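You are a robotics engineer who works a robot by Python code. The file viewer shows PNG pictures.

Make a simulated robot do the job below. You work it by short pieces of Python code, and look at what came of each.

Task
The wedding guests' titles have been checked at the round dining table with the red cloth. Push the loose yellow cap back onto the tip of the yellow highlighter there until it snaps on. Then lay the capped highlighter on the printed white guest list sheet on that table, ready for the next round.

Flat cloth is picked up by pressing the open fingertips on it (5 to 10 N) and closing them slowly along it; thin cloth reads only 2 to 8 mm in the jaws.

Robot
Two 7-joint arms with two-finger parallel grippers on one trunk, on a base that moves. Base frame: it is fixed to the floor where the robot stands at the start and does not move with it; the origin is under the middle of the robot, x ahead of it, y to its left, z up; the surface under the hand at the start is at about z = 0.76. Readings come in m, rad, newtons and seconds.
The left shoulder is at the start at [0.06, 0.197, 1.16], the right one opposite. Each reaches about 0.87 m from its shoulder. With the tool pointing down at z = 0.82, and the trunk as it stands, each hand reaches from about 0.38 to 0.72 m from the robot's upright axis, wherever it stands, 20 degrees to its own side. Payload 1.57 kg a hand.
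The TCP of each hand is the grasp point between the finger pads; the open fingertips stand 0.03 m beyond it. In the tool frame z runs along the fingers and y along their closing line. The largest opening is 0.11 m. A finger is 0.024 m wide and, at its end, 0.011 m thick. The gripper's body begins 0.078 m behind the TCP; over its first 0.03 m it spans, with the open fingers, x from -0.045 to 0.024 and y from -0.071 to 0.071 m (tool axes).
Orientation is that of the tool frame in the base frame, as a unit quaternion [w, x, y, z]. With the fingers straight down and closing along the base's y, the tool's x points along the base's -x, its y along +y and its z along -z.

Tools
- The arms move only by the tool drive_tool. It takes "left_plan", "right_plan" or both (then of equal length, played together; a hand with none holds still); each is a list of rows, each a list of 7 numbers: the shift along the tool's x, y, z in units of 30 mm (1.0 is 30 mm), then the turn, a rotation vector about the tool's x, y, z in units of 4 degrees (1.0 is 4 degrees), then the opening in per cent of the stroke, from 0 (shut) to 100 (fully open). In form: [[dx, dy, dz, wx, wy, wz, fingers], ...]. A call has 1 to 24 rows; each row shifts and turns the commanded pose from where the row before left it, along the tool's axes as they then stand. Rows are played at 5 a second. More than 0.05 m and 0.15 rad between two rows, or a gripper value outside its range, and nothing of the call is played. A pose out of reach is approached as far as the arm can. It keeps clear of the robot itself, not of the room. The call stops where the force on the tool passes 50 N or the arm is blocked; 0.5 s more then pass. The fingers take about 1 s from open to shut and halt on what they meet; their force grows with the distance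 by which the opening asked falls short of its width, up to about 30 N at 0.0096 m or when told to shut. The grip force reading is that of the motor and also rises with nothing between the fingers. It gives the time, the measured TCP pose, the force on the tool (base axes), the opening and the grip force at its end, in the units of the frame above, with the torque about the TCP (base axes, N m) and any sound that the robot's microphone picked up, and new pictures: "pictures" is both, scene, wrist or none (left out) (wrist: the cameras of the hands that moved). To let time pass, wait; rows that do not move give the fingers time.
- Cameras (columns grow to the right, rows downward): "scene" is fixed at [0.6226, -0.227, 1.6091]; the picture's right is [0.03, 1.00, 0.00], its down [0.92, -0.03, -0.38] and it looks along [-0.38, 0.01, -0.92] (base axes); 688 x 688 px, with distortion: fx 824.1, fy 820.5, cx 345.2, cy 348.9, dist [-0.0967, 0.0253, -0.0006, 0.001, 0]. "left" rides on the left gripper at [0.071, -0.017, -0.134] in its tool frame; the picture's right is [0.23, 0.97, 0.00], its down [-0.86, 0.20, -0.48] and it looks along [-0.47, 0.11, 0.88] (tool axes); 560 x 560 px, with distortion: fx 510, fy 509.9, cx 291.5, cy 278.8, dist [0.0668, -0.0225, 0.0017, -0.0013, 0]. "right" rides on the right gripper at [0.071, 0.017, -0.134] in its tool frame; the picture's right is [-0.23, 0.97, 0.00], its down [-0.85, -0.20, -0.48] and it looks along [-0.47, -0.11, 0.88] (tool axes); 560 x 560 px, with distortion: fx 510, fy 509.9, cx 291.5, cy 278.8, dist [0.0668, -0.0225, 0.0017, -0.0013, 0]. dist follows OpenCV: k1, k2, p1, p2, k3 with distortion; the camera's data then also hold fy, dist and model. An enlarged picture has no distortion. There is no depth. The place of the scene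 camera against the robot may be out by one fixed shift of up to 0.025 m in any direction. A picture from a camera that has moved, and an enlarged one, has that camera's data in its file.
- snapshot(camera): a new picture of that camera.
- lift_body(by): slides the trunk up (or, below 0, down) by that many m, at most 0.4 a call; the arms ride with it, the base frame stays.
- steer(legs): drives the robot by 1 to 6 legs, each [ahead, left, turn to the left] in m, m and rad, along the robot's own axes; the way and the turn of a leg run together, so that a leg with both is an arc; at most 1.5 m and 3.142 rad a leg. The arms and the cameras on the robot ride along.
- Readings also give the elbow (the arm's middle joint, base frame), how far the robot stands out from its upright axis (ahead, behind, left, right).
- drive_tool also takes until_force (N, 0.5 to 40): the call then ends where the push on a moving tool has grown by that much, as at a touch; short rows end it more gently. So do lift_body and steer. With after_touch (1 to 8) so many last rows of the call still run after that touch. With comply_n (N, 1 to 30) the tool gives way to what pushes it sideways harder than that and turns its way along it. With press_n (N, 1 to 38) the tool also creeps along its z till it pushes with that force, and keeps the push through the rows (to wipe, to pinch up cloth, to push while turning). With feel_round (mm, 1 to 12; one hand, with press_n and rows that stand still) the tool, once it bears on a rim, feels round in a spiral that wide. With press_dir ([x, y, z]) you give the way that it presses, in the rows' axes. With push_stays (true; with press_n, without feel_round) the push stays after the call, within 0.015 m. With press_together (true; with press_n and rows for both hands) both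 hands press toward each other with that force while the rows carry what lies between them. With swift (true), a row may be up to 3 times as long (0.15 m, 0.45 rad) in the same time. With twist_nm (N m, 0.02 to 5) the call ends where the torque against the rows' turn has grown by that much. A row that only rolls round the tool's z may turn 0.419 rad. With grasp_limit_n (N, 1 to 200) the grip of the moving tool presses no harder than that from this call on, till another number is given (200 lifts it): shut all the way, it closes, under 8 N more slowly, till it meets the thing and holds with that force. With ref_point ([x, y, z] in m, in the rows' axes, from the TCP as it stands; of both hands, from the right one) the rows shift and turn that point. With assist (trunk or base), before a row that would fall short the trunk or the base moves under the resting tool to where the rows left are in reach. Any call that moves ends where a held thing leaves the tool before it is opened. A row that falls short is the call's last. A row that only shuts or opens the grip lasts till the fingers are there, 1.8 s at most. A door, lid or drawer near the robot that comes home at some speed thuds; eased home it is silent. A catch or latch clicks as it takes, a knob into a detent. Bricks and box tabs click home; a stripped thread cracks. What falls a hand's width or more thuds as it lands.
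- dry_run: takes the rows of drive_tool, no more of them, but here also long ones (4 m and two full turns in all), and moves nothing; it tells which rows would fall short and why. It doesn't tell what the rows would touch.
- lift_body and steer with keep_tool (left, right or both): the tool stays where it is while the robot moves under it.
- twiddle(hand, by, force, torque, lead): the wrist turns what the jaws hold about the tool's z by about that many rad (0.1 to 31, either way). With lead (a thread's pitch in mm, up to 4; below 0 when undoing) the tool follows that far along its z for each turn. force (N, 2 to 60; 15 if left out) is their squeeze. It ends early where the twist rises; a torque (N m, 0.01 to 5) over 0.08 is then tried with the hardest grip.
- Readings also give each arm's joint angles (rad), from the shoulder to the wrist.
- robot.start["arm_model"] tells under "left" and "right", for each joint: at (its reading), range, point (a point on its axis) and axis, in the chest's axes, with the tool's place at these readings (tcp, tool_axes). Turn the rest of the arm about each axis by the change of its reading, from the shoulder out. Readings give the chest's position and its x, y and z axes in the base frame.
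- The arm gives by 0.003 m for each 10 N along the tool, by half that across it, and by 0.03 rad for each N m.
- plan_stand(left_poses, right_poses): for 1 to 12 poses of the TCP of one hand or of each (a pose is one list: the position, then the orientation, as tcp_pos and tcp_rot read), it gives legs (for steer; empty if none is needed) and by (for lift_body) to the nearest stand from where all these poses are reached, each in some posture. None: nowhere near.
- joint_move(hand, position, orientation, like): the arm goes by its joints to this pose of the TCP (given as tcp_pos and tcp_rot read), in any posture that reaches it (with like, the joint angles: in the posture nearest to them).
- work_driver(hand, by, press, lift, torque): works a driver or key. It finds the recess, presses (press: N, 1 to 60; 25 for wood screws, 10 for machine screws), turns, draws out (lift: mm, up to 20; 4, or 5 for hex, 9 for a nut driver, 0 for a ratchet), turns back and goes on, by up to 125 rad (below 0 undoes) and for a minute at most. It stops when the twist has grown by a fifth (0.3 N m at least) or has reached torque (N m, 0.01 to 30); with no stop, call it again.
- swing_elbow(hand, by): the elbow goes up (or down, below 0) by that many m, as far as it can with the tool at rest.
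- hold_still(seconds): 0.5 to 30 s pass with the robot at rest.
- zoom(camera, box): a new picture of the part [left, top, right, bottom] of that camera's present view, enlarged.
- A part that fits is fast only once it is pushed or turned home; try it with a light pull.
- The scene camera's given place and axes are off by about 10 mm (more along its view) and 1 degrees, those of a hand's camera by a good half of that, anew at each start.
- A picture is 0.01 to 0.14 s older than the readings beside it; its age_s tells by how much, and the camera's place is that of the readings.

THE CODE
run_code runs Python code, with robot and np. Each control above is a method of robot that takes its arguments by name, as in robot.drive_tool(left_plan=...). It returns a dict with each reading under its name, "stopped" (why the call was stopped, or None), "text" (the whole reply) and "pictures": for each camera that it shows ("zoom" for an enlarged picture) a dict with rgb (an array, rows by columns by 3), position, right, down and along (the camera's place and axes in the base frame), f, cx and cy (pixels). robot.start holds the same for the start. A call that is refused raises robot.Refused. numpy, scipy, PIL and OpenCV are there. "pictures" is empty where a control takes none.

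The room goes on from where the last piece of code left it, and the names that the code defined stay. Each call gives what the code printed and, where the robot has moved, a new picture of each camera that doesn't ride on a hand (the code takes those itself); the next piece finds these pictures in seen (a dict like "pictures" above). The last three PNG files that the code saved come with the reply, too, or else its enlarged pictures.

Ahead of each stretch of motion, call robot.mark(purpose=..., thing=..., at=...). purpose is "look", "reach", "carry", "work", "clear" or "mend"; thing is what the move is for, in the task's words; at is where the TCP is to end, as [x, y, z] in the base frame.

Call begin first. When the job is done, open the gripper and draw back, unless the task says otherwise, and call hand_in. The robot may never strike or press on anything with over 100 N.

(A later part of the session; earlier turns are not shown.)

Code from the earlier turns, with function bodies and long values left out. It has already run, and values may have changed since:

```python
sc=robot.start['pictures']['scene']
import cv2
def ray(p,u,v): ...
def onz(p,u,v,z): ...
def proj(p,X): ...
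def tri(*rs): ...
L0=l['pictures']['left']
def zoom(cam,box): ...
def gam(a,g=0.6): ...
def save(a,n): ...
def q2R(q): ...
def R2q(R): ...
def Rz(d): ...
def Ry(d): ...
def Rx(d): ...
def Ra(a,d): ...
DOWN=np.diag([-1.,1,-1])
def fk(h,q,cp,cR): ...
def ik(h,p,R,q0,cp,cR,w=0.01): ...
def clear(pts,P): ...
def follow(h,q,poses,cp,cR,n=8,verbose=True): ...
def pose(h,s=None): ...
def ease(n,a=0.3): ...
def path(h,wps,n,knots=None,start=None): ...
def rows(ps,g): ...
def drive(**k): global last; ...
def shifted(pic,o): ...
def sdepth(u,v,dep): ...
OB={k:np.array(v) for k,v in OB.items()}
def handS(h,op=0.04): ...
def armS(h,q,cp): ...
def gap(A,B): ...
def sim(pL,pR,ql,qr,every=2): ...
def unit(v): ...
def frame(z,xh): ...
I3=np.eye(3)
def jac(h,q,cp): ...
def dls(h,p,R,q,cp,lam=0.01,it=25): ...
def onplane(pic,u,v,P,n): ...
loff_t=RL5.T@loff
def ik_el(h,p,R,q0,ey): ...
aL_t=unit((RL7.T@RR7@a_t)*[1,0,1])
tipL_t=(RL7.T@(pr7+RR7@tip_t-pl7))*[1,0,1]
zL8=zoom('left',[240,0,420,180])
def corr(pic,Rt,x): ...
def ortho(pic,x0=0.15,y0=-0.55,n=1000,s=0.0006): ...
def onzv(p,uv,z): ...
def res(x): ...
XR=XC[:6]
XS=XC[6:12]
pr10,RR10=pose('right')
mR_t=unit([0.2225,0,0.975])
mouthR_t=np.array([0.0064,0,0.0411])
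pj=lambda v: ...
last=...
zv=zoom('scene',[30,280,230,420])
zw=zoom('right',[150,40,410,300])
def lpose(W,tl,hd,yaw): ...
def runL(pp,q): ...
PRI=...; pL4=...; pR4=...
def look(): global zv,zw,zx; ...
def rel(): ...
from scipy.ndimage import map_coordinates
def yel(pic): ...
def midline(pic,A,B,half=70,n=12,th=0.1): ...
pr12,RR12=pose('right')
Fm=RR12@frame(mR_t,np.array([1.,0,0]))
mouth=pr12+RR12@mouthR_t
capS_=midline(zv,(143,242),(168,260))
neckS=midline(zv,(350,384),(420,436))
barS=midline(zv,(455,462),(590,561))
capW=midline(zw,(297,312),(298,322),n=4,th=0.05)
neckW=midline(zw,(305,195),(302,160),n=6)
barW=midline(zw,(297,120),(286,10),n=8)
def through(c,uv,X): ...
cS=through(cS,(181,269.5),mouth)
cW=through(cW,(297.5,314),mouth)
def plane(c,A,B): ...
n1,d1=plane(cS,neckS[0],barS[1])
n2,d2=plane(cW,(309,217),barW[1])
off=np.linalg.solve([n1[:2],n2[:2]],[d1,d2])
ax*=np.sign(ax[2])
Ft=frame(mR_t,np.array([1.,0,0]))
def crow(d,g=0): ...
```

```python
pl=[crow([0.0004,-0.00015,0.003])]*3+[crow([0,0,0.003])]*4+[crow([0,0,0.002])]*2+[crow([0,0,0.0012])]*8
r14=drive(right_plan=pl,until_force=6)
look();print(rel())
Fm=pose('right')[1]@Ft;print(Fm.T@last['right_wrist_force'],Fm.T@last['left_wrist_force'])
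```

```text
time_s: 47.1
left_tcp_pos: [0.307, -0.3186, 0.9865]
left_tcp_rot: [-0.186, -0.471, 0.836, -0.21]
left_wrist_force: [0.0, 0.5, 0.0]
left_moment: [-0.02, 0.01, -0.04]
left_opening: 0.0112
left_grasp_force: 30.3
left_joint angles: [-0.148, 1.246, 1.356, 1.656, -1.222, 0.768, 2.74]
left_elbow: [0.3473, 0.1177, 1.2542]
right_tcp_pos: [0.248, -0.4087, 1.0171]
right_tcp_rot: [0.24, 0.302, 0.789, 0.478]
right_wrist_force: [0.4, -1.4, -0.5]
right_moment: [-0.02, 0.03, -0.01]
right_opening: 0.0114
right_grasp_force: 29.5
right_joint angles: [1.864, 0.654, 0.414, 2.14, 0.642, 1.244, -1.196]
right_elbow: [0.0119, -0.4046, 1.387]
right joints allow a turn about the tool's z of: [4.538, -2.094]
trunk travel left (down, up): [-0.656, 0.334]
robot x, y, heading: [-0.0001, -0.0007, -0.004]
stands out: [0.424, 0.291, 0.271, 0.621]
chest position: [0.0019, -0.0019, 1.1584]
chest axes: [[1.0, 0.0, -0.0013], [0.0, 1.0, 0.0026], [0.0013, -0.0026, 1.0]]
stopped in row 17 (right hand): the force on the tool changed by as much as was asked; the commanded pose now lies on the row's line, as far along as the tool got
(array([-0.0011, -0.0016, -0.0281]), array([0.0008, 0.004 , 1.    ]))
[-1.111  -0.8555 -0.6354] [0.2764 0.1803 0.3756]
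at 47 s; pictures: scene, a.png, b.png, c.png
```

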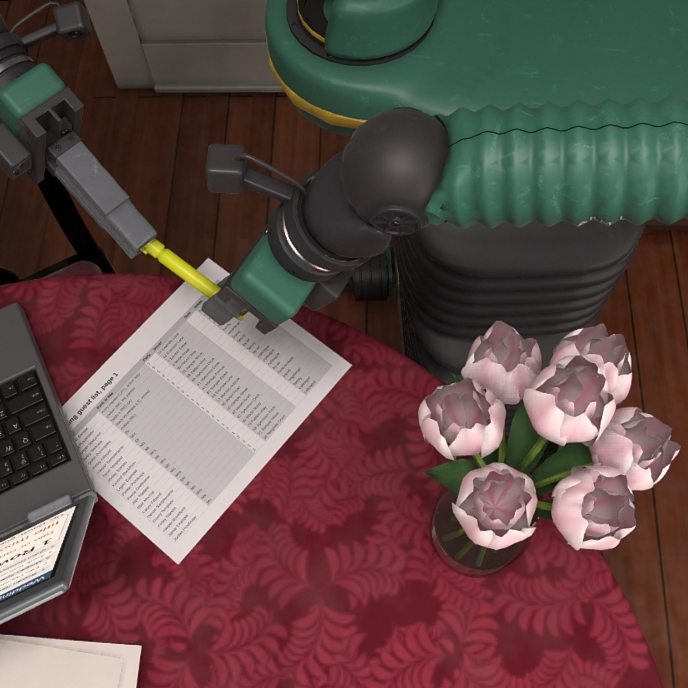

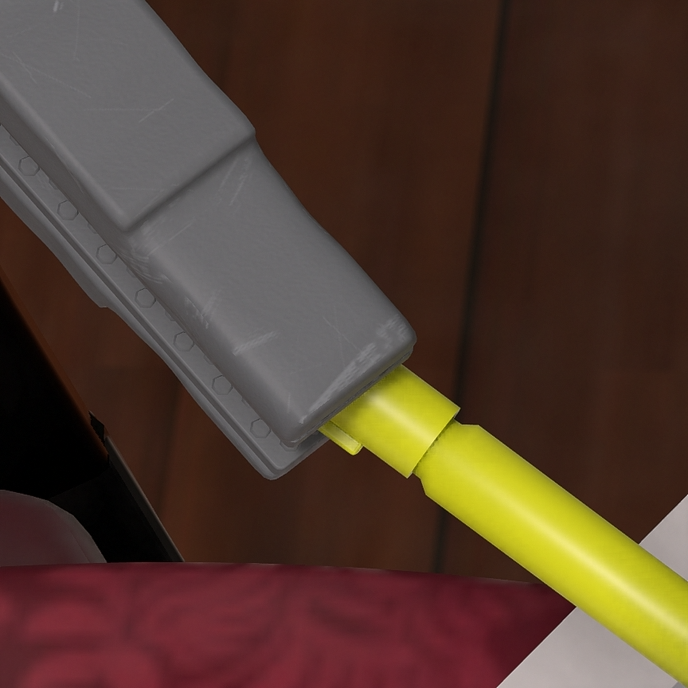

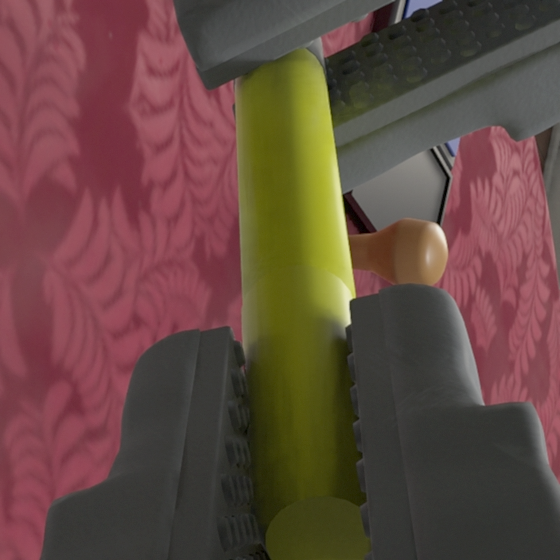

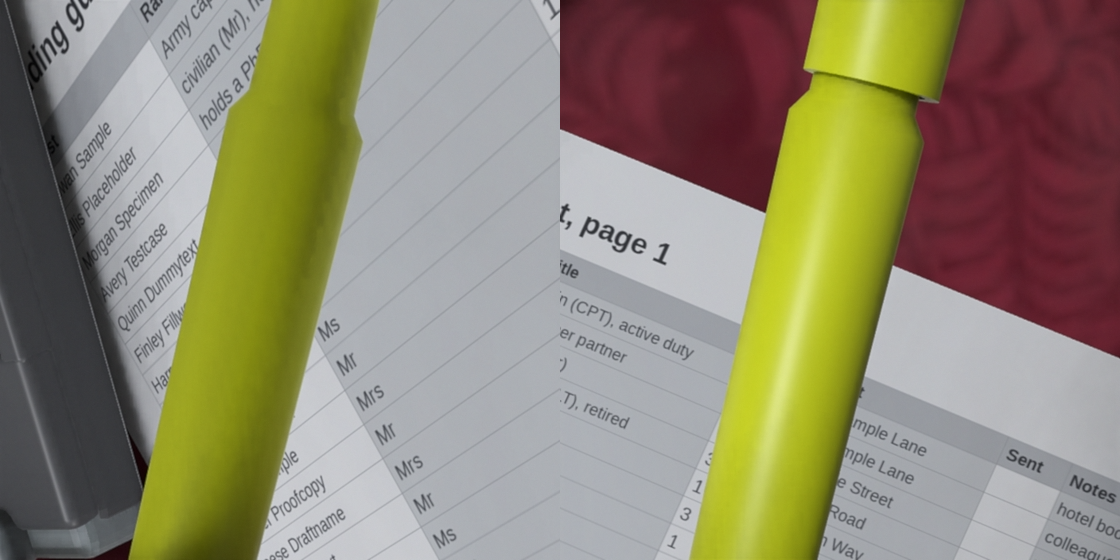

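```python
zx14=zx
r15=drive(right_plan=[[0,0,0,0,0,0,0]]*6,press_n=20,press_dir=[float(x) for x in mR_t])
look();print(rel());save(np.hstack([zx14['rgb'],zx['rgb']]),'c.png')
Fm=pose('right')[1]@Ft;print(Fm.T@last['right_wrist_force'],Fm.T@last['left_wrist_force'])
```

```text
time_s: 48.4
left_tcp_pos: [0.3089, -0.3131, 0.9822]
left_tcp_rot: [-0.182, -0.472, 0.838, -0.207]
left_wrist_force: [6.1, 13.0, -6.4]
left_mean force: [4.13, 9.06, -4.16]
left_moment: [0.16, -0.07, -0.12]
left_opening: 0.0112
left_grasp_force: 30.1
left_joint angles: [-0.141, 1.248, 1.353, 1.658, -1.22, 0.778, 2.731]
left_elbow: [0.3493, 0.121, 1.2507]
right_tcp_pos: [0.2518, -0.404, 1.012]
right_tcp_rot: [0.243, 0.302, 0.789, 0.477]
right_wrist_force: [-7.0, -13.6, 5.4]
right_mean force: [-4.01, -8.86, 3.93]
right_moment: [-0.01, -0.12, -0.08]
right_opening: 0.0114
right_grasp_force: 29.3
right_joint angles: [1.862, 0.658, 0.417, 2.164, 0.656, 1.215, -1.213]
right_elbow: [0.0107, -0.4078, 1.3867]
right joints allow a turn about the tool's z of: [4.538, -2.094]
trunk travel left (down, up): [-0.656, 0.334]
robot x, y, heading: [-0.0001, -0.0007, -0.004]
stands out: [0.425, 0.291, 0.27, 0.614]
chest position: [0.0019, -0.0019, 1.1584]
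chest axes: [[1.0, 0.0, -0.0012], [0.0, 1.0, 0.0027], [0.0012, -0.0027, 1.0]]
heard: snap
(array([ 0.001 , -0.0021, -0.0285]), array([0.0074, 0.0152, 0.9999]))
[ -1.7256  -1.79   -16.0293] [ 2.1384  0.453  15.5689]
at 48 s; pictures: scene, a.png, b.png, c.png
```

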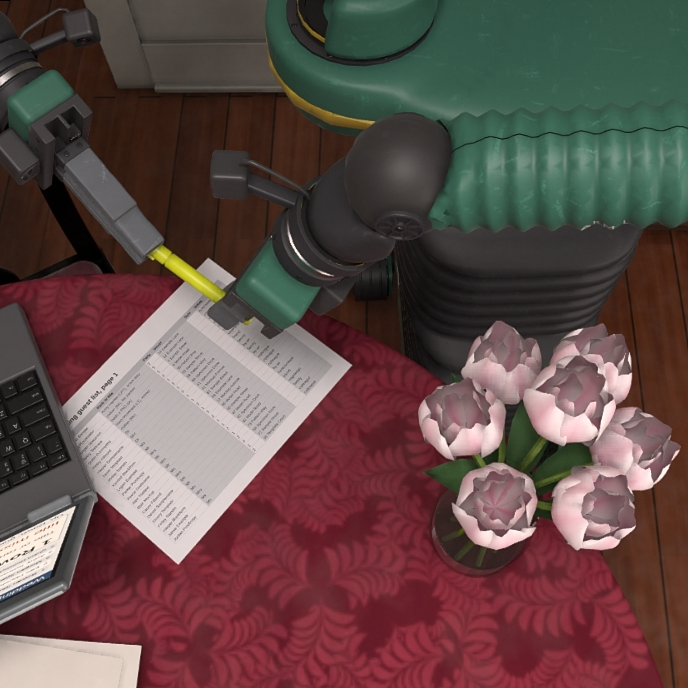

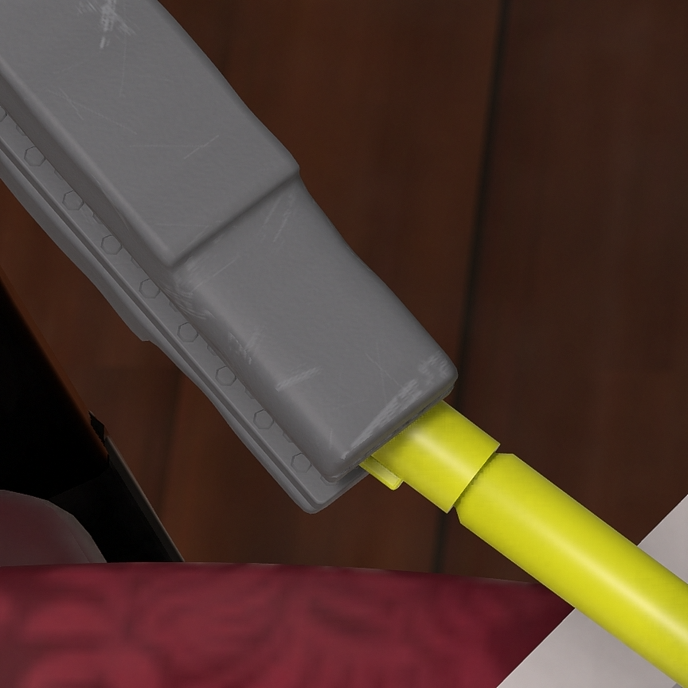

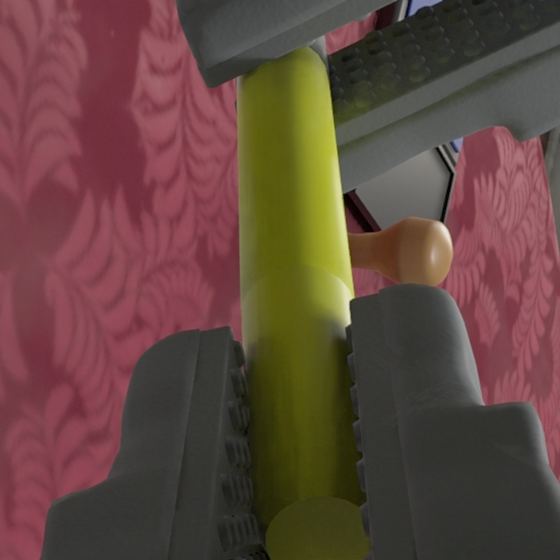

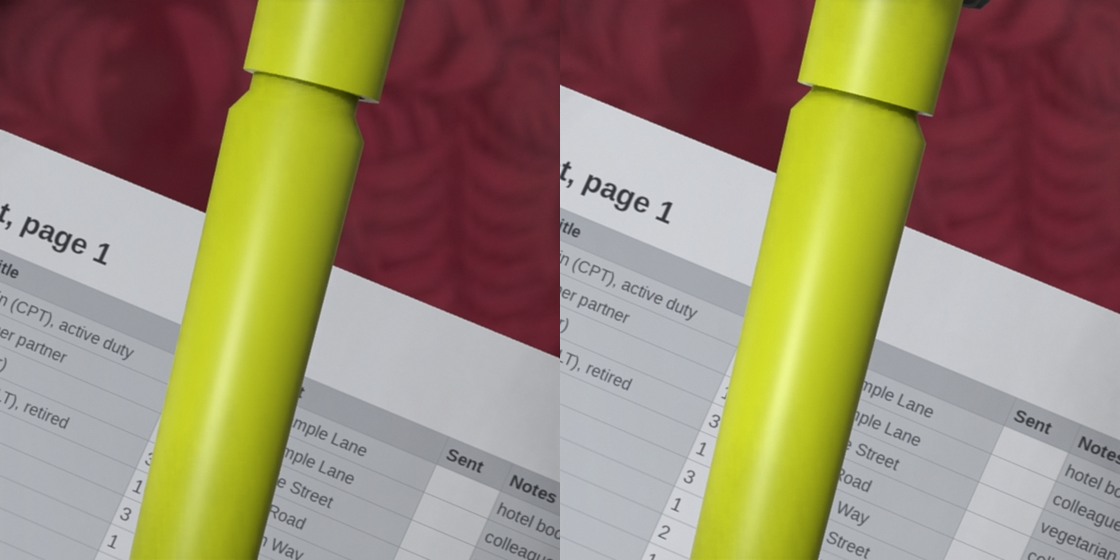

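```python
zx15=zx
r16=drive(right_plan=[crow([0,0,-0.0024])]*4+[[0]*7]*2)
Fm=pose('right')[1]@Ft;print(Fm.T@last['right_mean force'],Fm.T@last['left_mean force'],Fm.T@last['right_wrist_force'],Fm.T@last['left_wrist_force']);print(rel())
zx=zoom('left',[240,0,420,180]);save(np.hstack([zx15['rgb'],zx['rgb']]),'c.png')
```

```text
time_s: 49.7
left_tcp_pos: [0.3081, -0.3172, 0.9838]
left_tcp_rot: [-0.185, -0.471, 0.837, -0.209]
left_wrist_force: [1.3, 5.8, -2.7]
left_mean force: [1.29, 5.38, -1.81]
left_moment: [0.07, 0.05, -0.12]
left_opening: 0.0112
left_grasp_force: 29.7
left_joint angles: [-0.145, 1.248, 1.356, 1.656, -1.218, 0.773, 2.733]
left_elbow: [0.3477, 0.1196, 1.251]
right_tcp_pos: [0.2488, -0.4068, 1.0149]
right_tcp_rot: [0.243, 0.301, 0.789, 0.477]
right_wrist_force: [-1.4, -5.6, 2.4]
right_mean force: [-1.5, -5.88, 1.24]
right_moment: [-0.03, -0.09, -0.05]
right_opening: 0.0114
right_grasp_force: 30.8
right_joint angles: [1.864, 0.654, 0.414, 2.152, 0.649, 1.234, -1.208]
right_elbow: [0.0082, -0.4064, 1.3887]
right joints allow a turn about the tool's z of: [4.538, -2.094]
trunk travel left (down, up): [-0.656, 0.334]
robot x, y, heading: [-0.0001, -0.0007, -0.004]
stands out: [0.424, 0.291, 0.27, 0.617]
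chest position: [0.0019, -0.0019, 1.1584]
chest axes: [[1.0, 0.0, -0.0012], [0.0, 1.0, 0.0027], [0.0012, -0.0027, 1.0]]
[-2.0098 -1.3874 -5.6919] [1.9068 0.642  5.4623] [-1.9366 -0.2182 -5.9399] [ 2.1304 -0.0032  6.171 ]
(array([-0.0015, -0.0024, -0.028 ]), array([0.0047, 0.0076, 1.    ]))
at 50 s; pictures: scene, c.png
```

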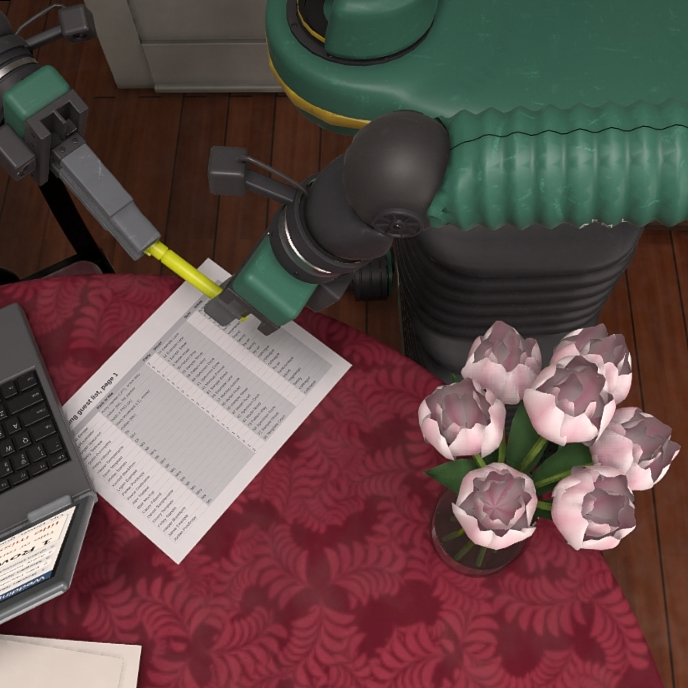

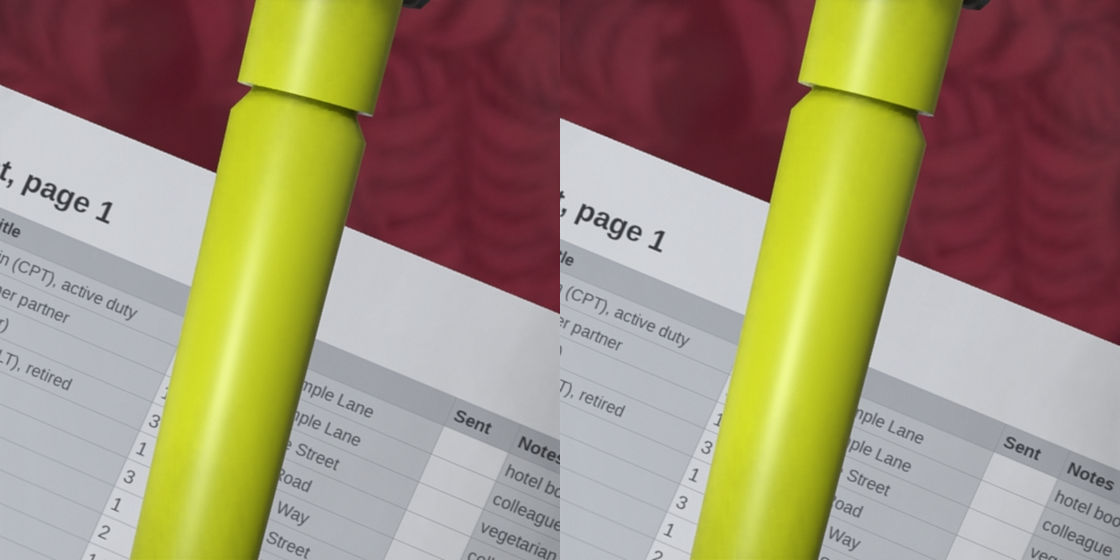

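```python
r17=drive(right_plan=[crow([-0.00025,-0.0001,-0.0018])]*4+[[0]*7]*3)
Fm=pose('right')[1]@Ft;print(Fm.T@last['right_mean force'],Fm.T@last['left_mean force'],Fm.T@last['right_wrist_force'],Fm.T@last['left_wrist_force']);print(rel())
zx=zoom('left',[240,0,420,180]);save(np.hstack([zx15['rgb'],zx['rgb']]),'c.png')
```

```text
time_s: 51.2
left_tcp_pos: [0.306, -0.3184, 0.9861]
left_tcp_rot: [-0.187, -0.472, 0.836, -0.21]
left_wrist_force: [-1.2, -3.0, 1.4]
left_mean force: [-2.03, -2.55, 1.21]
left_moment: [0.02, 0.14, 0.0]
left_opening: 0.0112
left_grasp_force: 30.0
left_joint angles: [-0.15, 1.248, 1.358, 1.653, -1.218, 0.77, 2.738]
left_elbow: [0.3455, 0.1194, 1.2519]
right_tcp_pos: [0.2463, -0.4105, 1.0167]
right_tcp_rot: [0.241, 0.3, 0.79, 0.478]
right_wrist_force: [2.1, 2.6, -2.4]
right_mean force: [1.86, 2.95, -1.64]
right_moment: [-0.06, -0.05, 0.02]
right_opening: 0.0114
right_grasp_force: 30.2
right_joint angles: [1.862, 0.653, 0.414, 2.138, 0.642, 1.248, -1.197]
right_elbow: [0.0111, -0.4092, 1.3877]
right joints allow a turn about the tool's z of: [4.538, -2.094]
trunk travel left (down, up): [-0.656, 0.334]
robot x, y, heading: [-0.0001, -0.0007, -0.004]
stands out: [0.424, 0.291, 0.271, 0.621]
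chest position: [0.0019, -0.0019, 1.1584]
chest axes: [[1.0, 0.0, -0.0012], [0.0, 1.0, 0.0027], [0.0012, -0.0027, 1.0]]
[0.0655 0.0502 3.8529] [ 0.2951 -0.3329 -3.4481] [-0.3302 -0.702   4.0408] [-0.6449 -0.1236 -3.4596]
(array([-0.0007, -0.0005, -0.0263]), array([0.0017, 0.0029, 1.    ]))
at 51 s; pictures: scene, c.png
```

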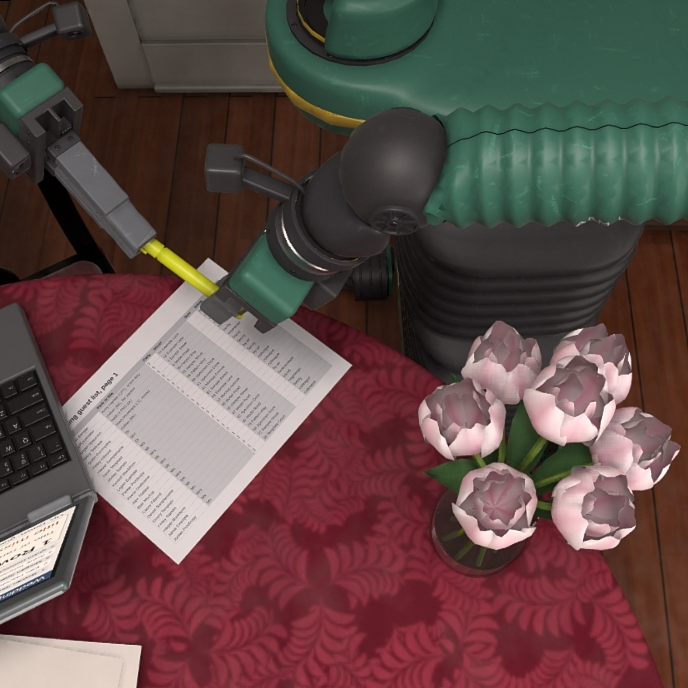

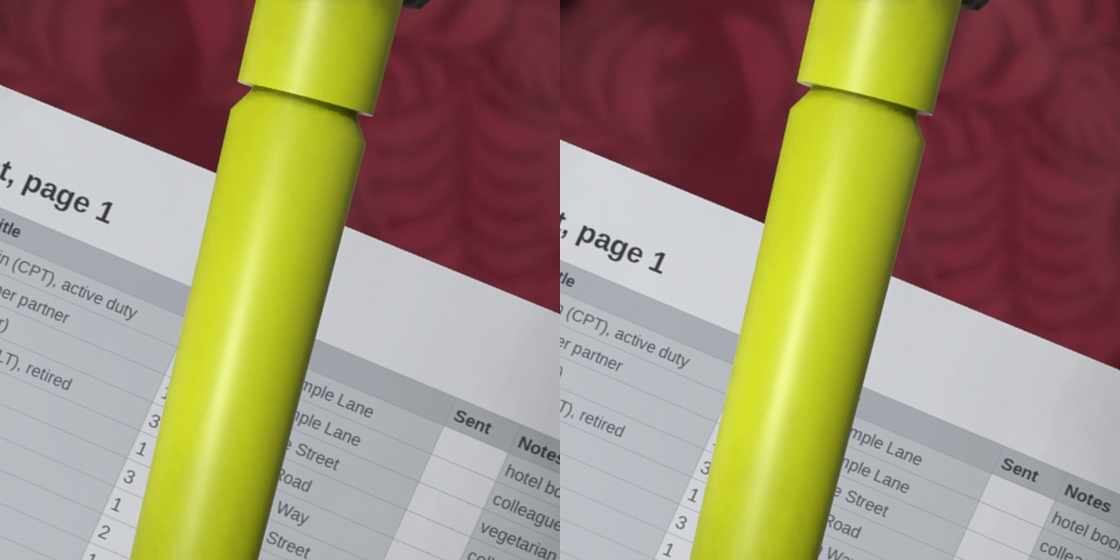

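```python
scC=corr(sc,I3,XS);A_,B_,C_=[onz(scC,*uv,0.76)[:2] for uv in[(208,258),(352,365),(179,564)]];print(A_,B_,C_)
def sheet(p): return np.array([(p[:2]-B_)@unit(A_-B_),(p[:2]-B_)@unit(C_-B_)])
qL=np.array(last['left_joint angles']);qR=np.array(last['right_joint angles'])
pl17,RL17=pose('left');pr17,RR17=pose('right')
gL_t=tipL_t-aL_t*tipL_t[0]/aL_t[0]
clip_t=RL17.T@RR17@RR10.T@[1,0,0]
def place(g,ang,lean=0):
    a=np.array([np.cos(np.radians(ang)),np.sin(np.radians(ang)),0])
    L=Ra(a,lean)@frame([0,0,-1],a)@frame(np.cross(aL_t,[0,1,0]),aL_t).T
    return np.array(g)-L@gL_t,L,a
for g,ang,lean in(((0.31,-0.335),215,0),((0.32,-0.345),212,0),((0.33,-0.355),210,5),((0.33,-0.355),210,-5),((0.325,-0.355),220,-5),((0.335,-0.365),205,-6)):
    P_,L_,a=place([*g,0.771],ang,lean)
    q,worst,mx,m6=runL(path('left',[(P_+[0,0,0.03],L_),(P_,L_)],14),qL.copy())
    G=np.array([*g,0])
    print(g,ang,lean,L_[:,2],q.round(2),worst,'%.2f'%mx,'butt',sheet(G-0.025*a),'cap',sheet(G+0.103*a),(G+0.103*a)[:2],'clip',L_@clip_t)
```

```text
[ 0.1435 -0.3794] [ 0.2868 -0.2186] [ 0.4952 -0.4035]
(0.31, -0.335) 215 0 [-0.0717 -0.0502 -0.9962] [-0.71  1.62  1.14  0.83 -1.23  1.18  2.08] [0.033  0.0864 1.    ] 2.73 butt [0.0472 0.1004] cap [0.1718 0.0707] [ 0.2256 -0.3941] clip [ 0.5029 -0.7204 -0.4776]
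(0.32, -0.345) 212 0 [-0.0742 -0.0464 -0.9962] [-0.78  1.66  1.17  0.64 -1.21  1.23  1.93] [0.0403 0.0715 0.9999] 2.72 butt [0.0483 0.1158] cap [0.1712 0.0796] [ 0.2327 -0.3996] clip [ 0.4646 -0.7457 -0.4776]
(0.33, -0.355) 210 5 [-0.0324 -0.119  -0.9924] [-0.73  1.64  1.16  0.76 -1.26  1.13  1.95] [0.0313 0.083  1.    ] 2.72 butt [0.0494 0.1307] cap [0.1709 0.0903] [ 0.2408 -0.4065] clip [ 0.4574 -0.7946 -0.3992]
(0.33, -0.355) 210 -5 [-0.1192  0.0314 -0.9924] [-0.97  1.74  1.24  0.23 -1.18  1.42  1.69] [ 0.0449 -0.0241  0.6614] 2.72 butt [0.0494 0.1307] cap [0.1709 0.0903] [ 0.2408 -0.4065] clip [ 0.4158 -0.7225 -0.5524]
(0.325, -0.355) 220 -5 [-0.1229  0.0102 -0.9924] [-0.97  1.75  1.23  0.18 -1.16  1.4   1.83] [0.0477 0.0334 0.5918] 2.72 butt [0.0517 0.1227] cap [0.1784 0.104 ] [ 0.2461 -0.4212] clip [ 0.5349 -0.6393 -0.5524]
(0.335, -0.365) 205 -6 [-0.1233  0.0574 -0.9907] [ 2.25 -0.31  2.57  0.03  2.86 -2.01  2.9 ] [ 0.0452 -0.0023 -0.5914] 3.00 butt [0.0543 0.1431] cap [0.1719 0.0923] [ 0.2417 -0.4085] clip [ 0.3471 -0.7471 -0.5669]
at 51 s; pictures: none, as the robot has not moved
```

```python
PP,LP,aP=place([0.316,-0.341,0.771],212,0)
aN=RL17@aL_t
pRo=path('right',[(pr17+0.04*aN,RR17),(pr17+0.075*aN+[0.02,-0.025,0.01],Rz(8)@RR17)],7,start=(pr17-0.001*aN,RR17))
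plR=[crow([0,0,0.0025],0),crow([0,0,0],12),crow([0,0,0],22),crow([0,0,0],32)]+rows(pRo,(35,70))
pL5=path('left',[(PP+[0,0.003,0.055],Ra(np.cross(aP,[0,0,1]),3)@LP),(PP+[0,0,0.010],LP)],13)
_,qR_=sim(None,pRo,qL,qR,7)
sim(pL5,None,qL,qR_,2)
print(robot.dry_run(right_plan=plR+[[0,0,0,0,0,0,70]]*13,left_plan=[[0]*7]*11+rows(pL5[:-1]+[(PP-[0,0,0.004],LP)],0))['text'])
```

```text
7 L {'flowers': 0.065, 'laptop': 0.198, 'chest': 0.113, 'chair': 0.443} R {'flowers': 0.326, 'laptop': 0.261, 'chest': 0.228, 'chair': 0.144} LR 0.154 0.158 err 0.000 0.000
ql [-0.15  1.25  1.36  1.65 -1.22  0.77  2.74] [0.3485 0.1185 1.2511] qr [ 1.8   0.76  0.39  1.69  0.51  1.58 -1.03] [ 0.0194 -0.4322  1.3621]
2 L {'flowers': 0.058, 'laptop': 0.189, 'chest': 0.114, 'chair': 0.443} R {'flowers': 0.326, 'laptop': 0.261, 'chest': 0.228, 'chair': 0.144} LR 0.137 0.167 err 0.000 0.000
4 L {'flowers': 0.047, 'laptop': 0.176, 'chest': 0.122, 'chair': 0.441} R {'flowers': 0.326, 'laptop': 0.261, 'chest': 0.228, 'chair': 0.144} LR 0.106 0.188 err 0.000 0.000
6 L {'flowers': 0.044, 'laptop': 0.163, 'chest': 0.134, 'chair': 0.415} R {'flowers': 0.326, 'laptop': 0.261, 'chest': 0.228, 'chair': 0.144} LR 0.080 0.175 err 0.000 0.000
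8 L {'flowers': 0.043, 'laptop': 0.15, 'chest': 0.133, 'chair': 0.395} R {'flowers': 0.326, 'laptop': 0.261, 'chest': 0.228, 'chair': 0.144} LR 0.072 0.164 err 0.000 0.000
10 L {'flowers': 0.039, 'laptop': 0.138, 'chest': 0.105, 'chair': 0.383} R {'flowers': 0.326, 'laptop': 0.261, 'chest': 0.228, 'chair': 0.144} LR 0.080 0.148 err 0.000 0.000
12 L {'flowers': 0.038, 'laptop': 0.132, 'chest': 0.086, 'chair': 0.38} R {'flowers': 0.326, 'laptop': 0.261, 'chest': 0.228, 'chair': 0.144} LR 0.088 0.140 err 0.000 0.000
13 L {'flowers': 0.039, 'laptop': 0.131, 'chest': 0.083, 'chair': 0.379} R {'flowers': 0.326, 'laptop': 0.261, 'chest': 0.228, 'chair': 0.144} LR 0.089 0.139 err 0.000 0.000
ql [-0.75  1.63  1.17  0.73 -1.22  1.23  1.98] [ 0.2647 -0.0373  1.128 ] qr [ 1.8   0.76  0.39  1.69  0.51  1.58 -1.03] [ 0.0194 -0.4322  1.3621]
left hand would fall short: row 18, 19, 20, 21, 22, 23, 24 (row 18: the arm would meet the robot's body; short by 0.017 m and 0.087 rad; no clear posture reaches the last pose from here; it does with the base 0.0 m ahead and -0.1 to the left; it does with the tool turned by [-0.506, 0.122, 0.035] rad about the base axes; with assist the robot looks for a place from which the rows are in reach)
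at 51 s; pictures: scene
```

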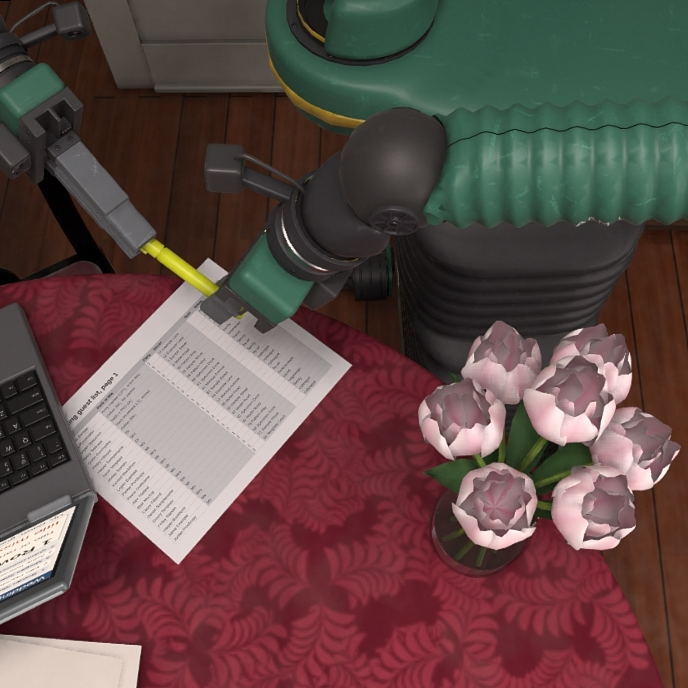

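```python
def sdepth(u,v,dep):
    o,d=ray(scC,u,v);return o+d*dep/(d@scC['along'])
print(sdepth(503,362,0.615),OB['flowers'][1])
plR_s=[[0,0,0,0,0,0,30]]+rows([pRo[0],pRo[3],pRo[-1]],50)
for g,ang in(((0.315,-0.325),200),((0.325,-0.345),200),((0.305,-0.31),205)):
  for lean in(14,20,26,32):
    P_,L_,a=place([*g,0.76+0.0088*np.cos(np.radians(lean))+0.017*np.sin(np.radians(lean))],ang,lean)
    pp=path('left',[(P_+[0,0,0.04],L_),(P_,L_)],14)
    q,worst,mx,m6=runL(pp,qL.copy());G=np.array([*g,0])
    t=robot.dry_run(right_plan=plR_s+[[0,0,0,0,0,0,50]]*14,left_plan=[[0]*7]*3+rows(pp,0))['text']
    print(g,ang,lean,'wrist',(P_-0.243*L_[:,2]).round(3),q.round(2),worst[:2],'butt',sheet(G-0.025*a).round(3),'cap',sheet(G+0.103*a).round(3),t[:130])
```

```text
[ 0.3997 -0.1137  1.0292] [ 0.3878 -0.113   1.0281  0.031 ]
(0.315, -0.325) 200 14 wrist [ 0.315 -0.257  1.028] [-0.47  1.53  1.09  1.3  -1.45  0.87  2.09] [0.0093 0.1063] butt [0.039 0.104] cap [0.151 0.043] every row is in reach
(0.315, -0.325) 200 20 wrist [ 0.306 -0.232  1.021] [-0.42  1.5   1.04  1.44 -1.58  0.73  2.24] [0.0075 0.0986] butt [0.039 0.104] cap [0.151 0.043] every row is in reach
(0.315, -0.325) 200 26 wrist [ 0.297 -0.209  1.012] [-0.38  1.46  0.99  1.56 -1.77  0.6   2.44] [0.0091 0.0846] butt [0.039 0.104] cap [0.151 0.043] every row is in reach
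(0.315, -0.325) 200 32 wrist [ 0.289 -0.186  1.   ] [-0.34  1.45  0.95  1.65 -2.06  0.53  2.69] [0.0106 0.0722] butt [0.039 0.104] cap [0.151 0.043] every row is in reach
(0.325, -0.345) 200 14 wrist [ 0.325 -0.277  1.028] [-0.53  1.57  1.12  1.16 -1.41  0.9   2.  ] [0.0085 0.1065] butt [0.047 0.124] cap [0.16  0.063] every row is in reach
(0.325, -0.345) 200 20 wrist [ 0.316 -0.252  1.021] [-0.46  1.54  1.07  1.32 -1.52  0.76  2.14] [0.0066 0.1048] butt [0.047 0.124] cap [0.16  0.063] every row is in reach
(0.325, -0.345) 200 26 wrist [ 0.307 -0.229  1.012] [-0.42  1.5   1.01  1.44 -1.69  0.62  2.32] [0.0044 0.0972] butt [0.047 0.124] cap [0.16  0.063] every row is in reach
(0.325, -0.345) 200 32 wrist [ 0.299 -0.206  1.   ] [-0.39  1.48  0.96  1.54 -1.95  0.51  2.58] [0.0047 0.087 ] butt [0.047 0.124] cap [0.16  0.063] every row is in reach
(0.305, -0.31) 205 14 wrist [ 0.299 -0.243  1.028] [-0.45  1.49  1.05  1.42 -1.5   0.83  2.29] [0.0169 0.0978] butt [0.033 0.084] cap [0.151 0.033] every row is in reach
(0.305, -0.31) 205 20 wrist [ 0.288 -0.219  1.021] [-0.41  1.44  0.99  1.55 -1.66  0.7   2.47] [0.019  0.0853] butt [0.033 0.084] cap [0.151 0.033] every row is in reach
(0.305, -0.31) 205 26 wrist [ 0.277 -0.196  1.012] [-0.39  1.41  0.94  1.66 -1.9   0.6   2.71] [0.024  0.0685] butt [0.033 0.084] cap [0.151 0.033] every row is in reach
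(0.305, -0.31) 205 32 wrist [ 0.267 -0.174  1.   ] [-0.34  1.42  0.93  1.75 -2.21  0.59  2.95] [0.0235 0.0534] butt [0.033 0.084] cap [0.151 0.033] every row is in reach
at 51 s; pictures: scene
```

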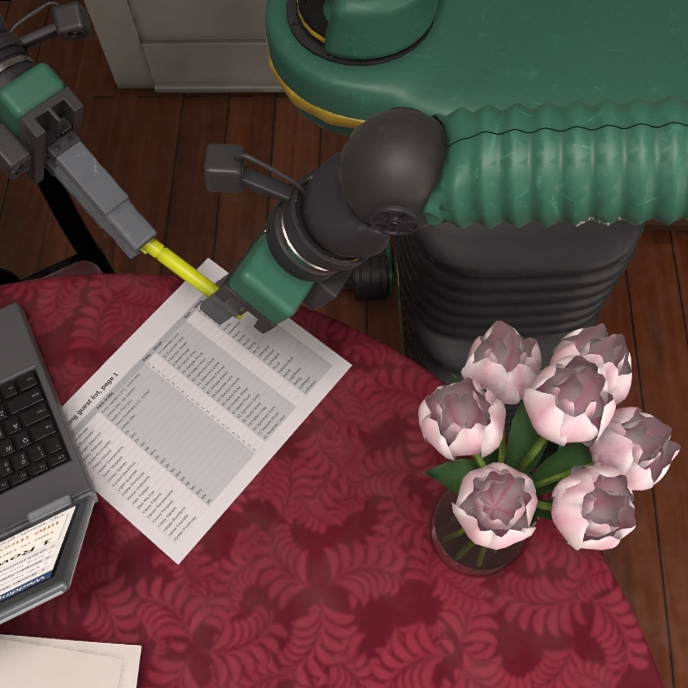

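```python
Rn=robot.snapshot(camera='right')['pictures']['right'];cRn=corr(Rn,RR17,XR);im=cv2.resize(gam(Rn['rgb']),None,fx=2,fy=2)
for u_,v_,rp in[(503,362,38),(592,362,40),(461,418,42)]:
    for dd in(-0.04,0,0.04):
        x,y=proj(cRn,sdepth(u_,v_,0.615*38/rp+dd));print(x,y);cv2.circle(im,(int(2*x),int(2*y)),5,(0,255,0) if dd==0 else (0,0,255),-1)
save(im,'a.png')
cL0=shifted(L0,DOWN@loff_t);im=cv2.resize(L0['rgb'][220:420,40:300],None,fx=4,fy=4,interpolation=cv2.INTER_CUBIC);save(im,'b.png')
for dep in(0.57,0.59,0.61,0.63,0.65):
    X=sdepth(503,362,dep);X2=sdepth(592,362,dep)
    print(dep,X,[round(float(np.linalg.norm(np.cross(X-o,d))),3) for o,d in[ray(cL0,*uv) for uv in[(100,336),(130,331),(160,338),(185,352)]]],X2,proj(cL0,X2))
for g,ang in(((0.305,-0.325),215),((0.30,-0.345),215),((0.29,-0.32),220),((0.31,-0.35),205)):
  for lean in(6,10,14,18):
    P_,L_,a=place([*g,0.76+0.0088*np.cos(np.radians(lean))+0.017*np.sin(np.radians(lean))],ang,lean)
    pp=path('left',[(P_+[0,0,0.04],L_),(P_,L_)],14)
    q,worst,mx,m6=runL(pp,qL.copy());G=np.array([*g,0])
    t=robot.dry_run(right_plan=plR_s+[[0,0,0,0,0,0,50]]*14,left_plan=[[0]*7]*3+rows(pp,0))['text']
    print(g,ang,lean,'wrist',(P_-0.243*L_[:,2]).round(3),q.round(2),worst[:2],'butt',sheet(G-0.025*a).round(3),'cap',sheet(G+0.103*a).round(3),t[:130])
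```

```text
564.642937082816 -100.17076320669759
501.2364863228677 -119.64990712209595
439.71941563903647 -138.94179542229563
623.6012167951856 -161.50391222993375
561.7454805772458 -185.14507724989164
501.92603849574743 -208.26420514060533
619.9139931322311 9.76169684152012
557.0648730770032 -3.6296594179300996
497.03295521753205 -16.651778495088138
0.57 [ 0.4164 -0.1232  1.0708] [0.072, 0.077, 0.079, 0.08] [ 0.4195 -0.0607  1.0709] [214.2197 575.3783]
0.59 [ 0.409  -0.119   1.0523] [0.055, 0.059, 0.061, 0.063] [ 0.4122 -0.0543  1.0524] [240.6504 517.1025]
0.61 [ 0.4015 -0.1147  1.0339] [0.039, 0.042, 0.044, 0.045] [ 0.4049 -0.0479  1.0339] [263.3703 467.0926]
0.63 [ 0.3941 -0.1105  1.0154] [0.025, 0.025, 0.026, 0.029] [ 0.3976 -0.0414  1.0154] [283.147  423.6547]
0.65 [ 0.3867 -0.1063  0.9969] [0.021, 0.012, 0.008, 0.016] [ 0.3902 -0.035   0.997 ] [300.5564 385.5054]
(0.305, -0.325) 215 6 wrist [ 0.308 -0.289  1.032] [-0.58  1.55  1.09  1.15 -1.33  1.01  2.28] [0.0255 0.1015] butt [0.043 0.09 ] cap [0.168 0.06 ] left hand would fall short: row 13, 14, 15, 16, 17 (row 13: the arm would meet the robot's body; short by 0.016 m and 0.035 rad; n
(0.305, -0.325) 215 10 wrist [ 0.298 -0.274  1.031] [-0.55  1.51  1.05  1.26 -1.41  0.92  2.38] [0.0262 0.0994] butt [0.043 0.09 ] cap [0.168 0.06 ] every row is in reach
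(0.305, -0.325) 215 14 wrist [ 0.287 -0.26   1.028] [-0.52  1.47  1.02  1.37 -1.5   0.83  2.49] [0.0292 0.094 ] butt [0.043 0.09 ] cap [0.168 0.06 ] every row is in reach
(0.305, -0.325) 215 18 wrist [ 0.277 -0.245  1.024] [-0.51  1.44  0.98  1.46 -1.61  0.75  2.63] [0.0337 0.0835] butt [0.043 0.09 ] cap [0.168 0.06 ] every row is in reach
(0.3, -0.345) 215 6 wrist [ 0.303 -0.309  1.032] [-0.66  1.57  1.1   1.03 -1.31  1.04  2.24] [0.0361 0.093 ] butt [0.061 0.1  ] cap [0.186 0.07 ] left hand would fall short: row 11, 12, 13, 14, 15, 16, 17 (row 11: the arm would meet the robot's body; short by 0.009 m and 0.03
(0.3, -0.345) 215 10 wrist [ 0.293 -0.294  1.031] [-0.61  1.54  1.07  1.16 -1.39  0.94  2.34] [0.0364 0.0953] butt [0.061 0.1  ] cap [0.186 0.07 ] left hand would fall short: row 12, 13, 14, 15, 16, 17 (row 12: the arm would meet the robot's body; short by 0.009 m and 0.017 ra
(0.3, -0.345) 215 14 wrist [ 0.282 -0.28   1.028] [-0.58  1.5   1.03  1.27 -1.47  0.86  2.46] [0.0368 0.0906] butt [0.061 0.1  ] cap [0.186 0.07 ] left hand would fall short: row 17 (row 17: the arm would meet the robot's body; short by 0.004 m and 0.0 rad; no clear posture re
(0.3, -0.345) 215 18 wrist [ 0.272 -0.265  1.024] [-0.56  1.46  0.99  1.37 -1.57  0.77  2.59] [0.0392 0.0839] butt [0.061 0.1  ] cap [0.186 0.07 ] every row is in reach
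(0.29, -0.32) 220 6 wrist [ 0.29  -0.284  1.032] [-0.58  1.51  1.06  1.23 -1.35  0.98  2.45] [0.0342 0.096 ] butt [0.049 0.073] cap [0.176 0.055] left hand would fall short: row 14, 15, 16, 17 (row 14: the arm would meet the robot's body; short by 0.016 m and 0.0 rad; no clea
(0.29, -0.32) 220 10 wrist [ 0.278 -0.27   1.031] [-0.56  1.47  1.02  1.34 -1.43  0.89  2.56] [0.0375 0.0901] butt [0.049 0.073] cap [0.176 0.055] every row is in reach
(0.29, -0.32) 220 14 wrist [ 0.267 -0.256  1.028] [-0.54  1.44  0.98  1.43 -1.53  0.82  2.68] [0.0425 0.0771] butt [0.049 0.073] cap [0.176 0.055] every row is in reach
(0.29, -0.32) 220 18 wrist [ 0.255 -0.243  1.024] [-0.54  1.4   0.94  1.52 -1.65  0.75  2.82] [0.0484 0.0623] butt [0.049 0.073] cap [0.176 0.055] every row is in reach
(0.31, -0.35) 205 6 wrist [ 0.319 -0.315  1.032] [-0.67  1.61  1.15  0.92 -1.3   1.08  1.98] [0.031  0.0899] butt [0.06  0.114] cap [0.177 0.064] left hand would fall short: row 10, 11, 12, 13, 14, 15, 16, 17 (row 10: the arm would meet the robot's body; short by 0.008 m and 
(0.31, -0.35) 205 10 wrist [ 0.312 -0.299  1.031] [-0.61  1.58  1.12  1.07 -1.36  0.98  2.07] [0.0269 0.0967] butt [0.06  0.114] cap [0.177 0.064] left hand would fall short: row 12, 13, 14, 15, 16, 17 (row 12: the arm would meet the robot's body; short by 0.018 m and 0.052 ra
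(0.31, -0.35) 205 14 wrist [ 0.304 -0.283  1.028] [-0.56  1.55  1.09  1.19 -1.43  0.88  2.17] [0.0229 0.0997] butt [0.06  0.114] cap [0.177 0.064] left hand would fall short: row 15, 16, 17 (row 15: the arm would meet the robot's body; short by 0.007 m and 0.0 rad; no clear po
(0.31, -0.35) 205 18 wrist [ 0.297 -0.267  1.024] [-0.53  1.52  1.05  1.3  -1.51  0.79  2.27] [0.0218 0.0961] butt [0.06  0.114] cap [0.177 0.064] every row is in reach
at 51 s; pictures: scene, a.png, b.png
```

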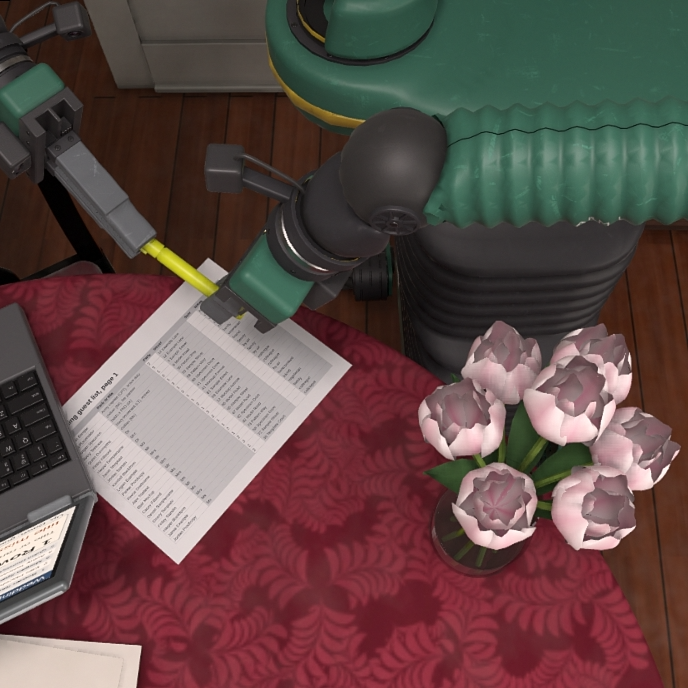

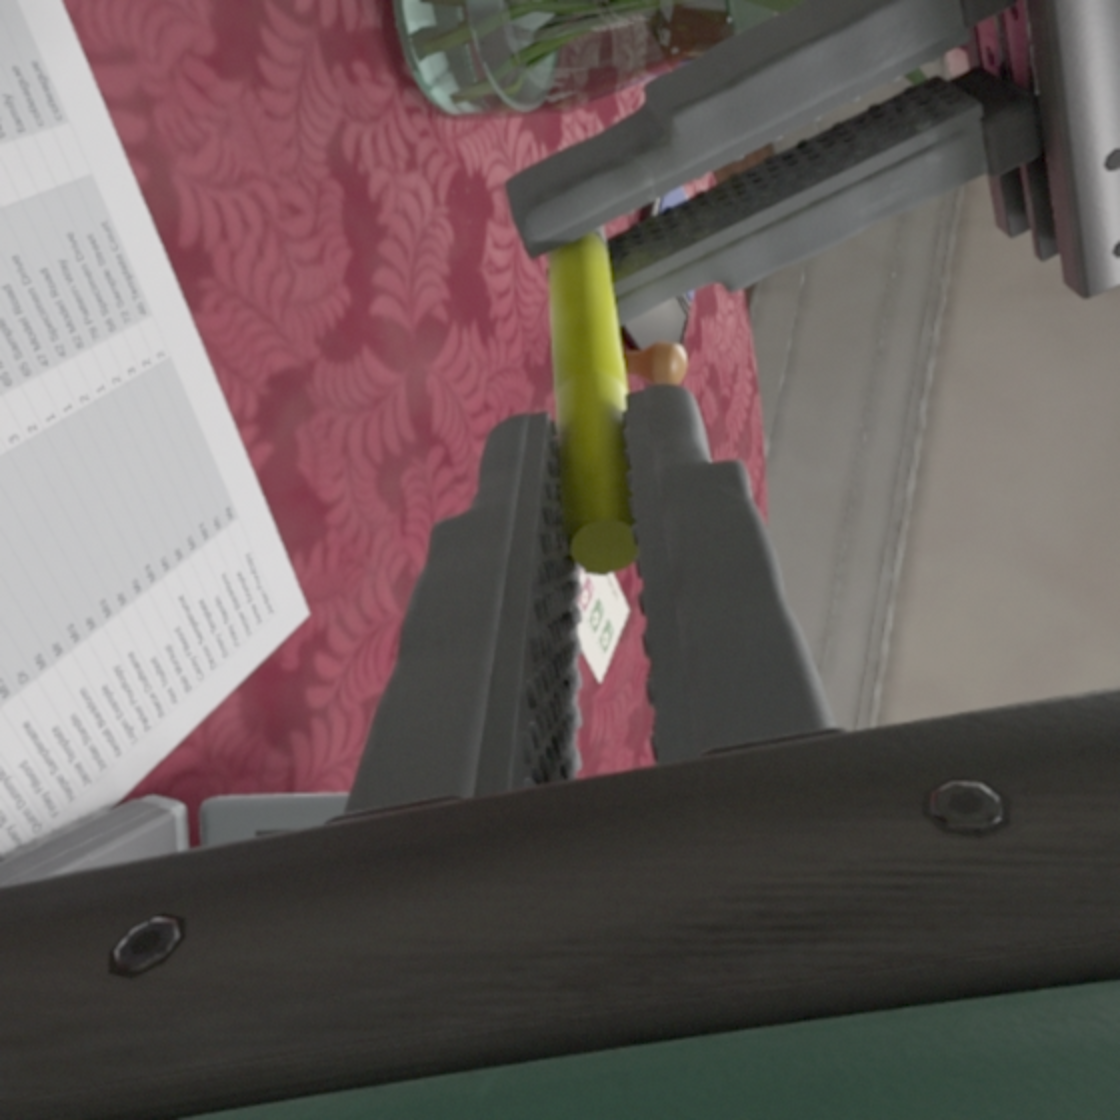

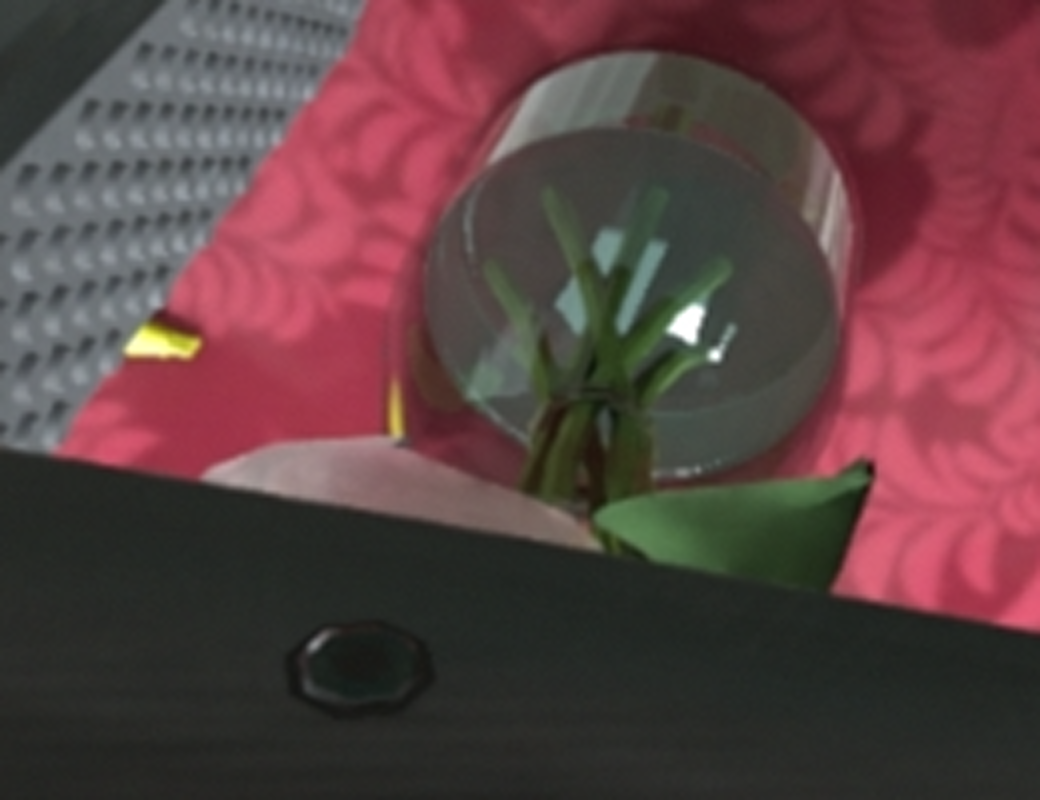

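```python
PP,LP,aP=place([0.300,-0.329,0.7727],218,14)
pL5=path('left',[(PP+[0,0.003,0.06],Ra(np.cross(aP,[0,0,1]),3)@LP),(PP+[0,0,0.014],LP)],13)
q,worst,mx,m6=runL(pL5,qL.copy());print(q,worst,mx)
d=robot.dry_run(right_plan=plR_s+[[0,0,0,0,0,0,50]]*14,left_plan=[[0]*7]*3+rows(pL5+[(PP-[0,0,0.005],LP)],0));print(d['text'])
if 'every row is in reach' in d['text']:
    robot.mark(purpose='clear',thing='yellow cap',at=pRo[-1][0].tolist())
    r18=drive(right_plan=plR,pictures='both')
    look();save(np.hstack([zx15['rgb'],zx['rgb']]),'c.png')
```

```text
[-0.5368  1.4399  1.0214  1.3826 -1.4898  0.8531  2.5711] [0.0409 0.0936 0.9999] 2.7323641509249326
every row is in reach
time_s: 54.1
left_tcp_pos: [0.3063, -0.3161, 0.9847]
left_tcp_rot: [-0.186, -0.472, 0.836, -0.211]
left_wrist_force: [-0.2, -0.1, -0.3]
left_moment: [-0.05, 0.01, -0.02]
left_opening: 0.0112
left_grasp_force: 30.0
left_joint angles: [-0.147, 1.246, 1.356, 1.658, -1.222, 0.768, 2.742]
left_elbow: [0.3494, 0.1189, 1.2523]
right_tcp_pos: [0.2299, -0.4904, 1.0594]
right_tcp_rot: [0.205, 0.246, 0.81, 0.492]
right_wrist_force: [0.4, -0.5, -0.2]
right_moment: [0.04, 0.0, 0.0]
right_opening: 0.0771
right_grasp_force: 0.1
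right_joint angles: [1.799, 0.74, 0.391, 1.712, 0.51, 1.574, -1.033]
right_elbow: [0.0215, -0.4284, 1.3708]
right joints allow a turn about the tool's z of: [4.363, -2.443]
trunk travel left (down, up): [-0.656, 0.334]
robot x, y, heading: [-0.0001, -0.0007, -0.004]
stands out: [0.424, 0.291, 0.27, 0.72]
chest position: [0.0018, -0.0022, 1.1584]
chest axes: [[1.0, 0.0, -0.0011], [0.0, 1.0, 0.0029], [0.0011, -0.0029, 1.0]]
at 54 s; pictures: scene, a.png, b.png, c.png
```

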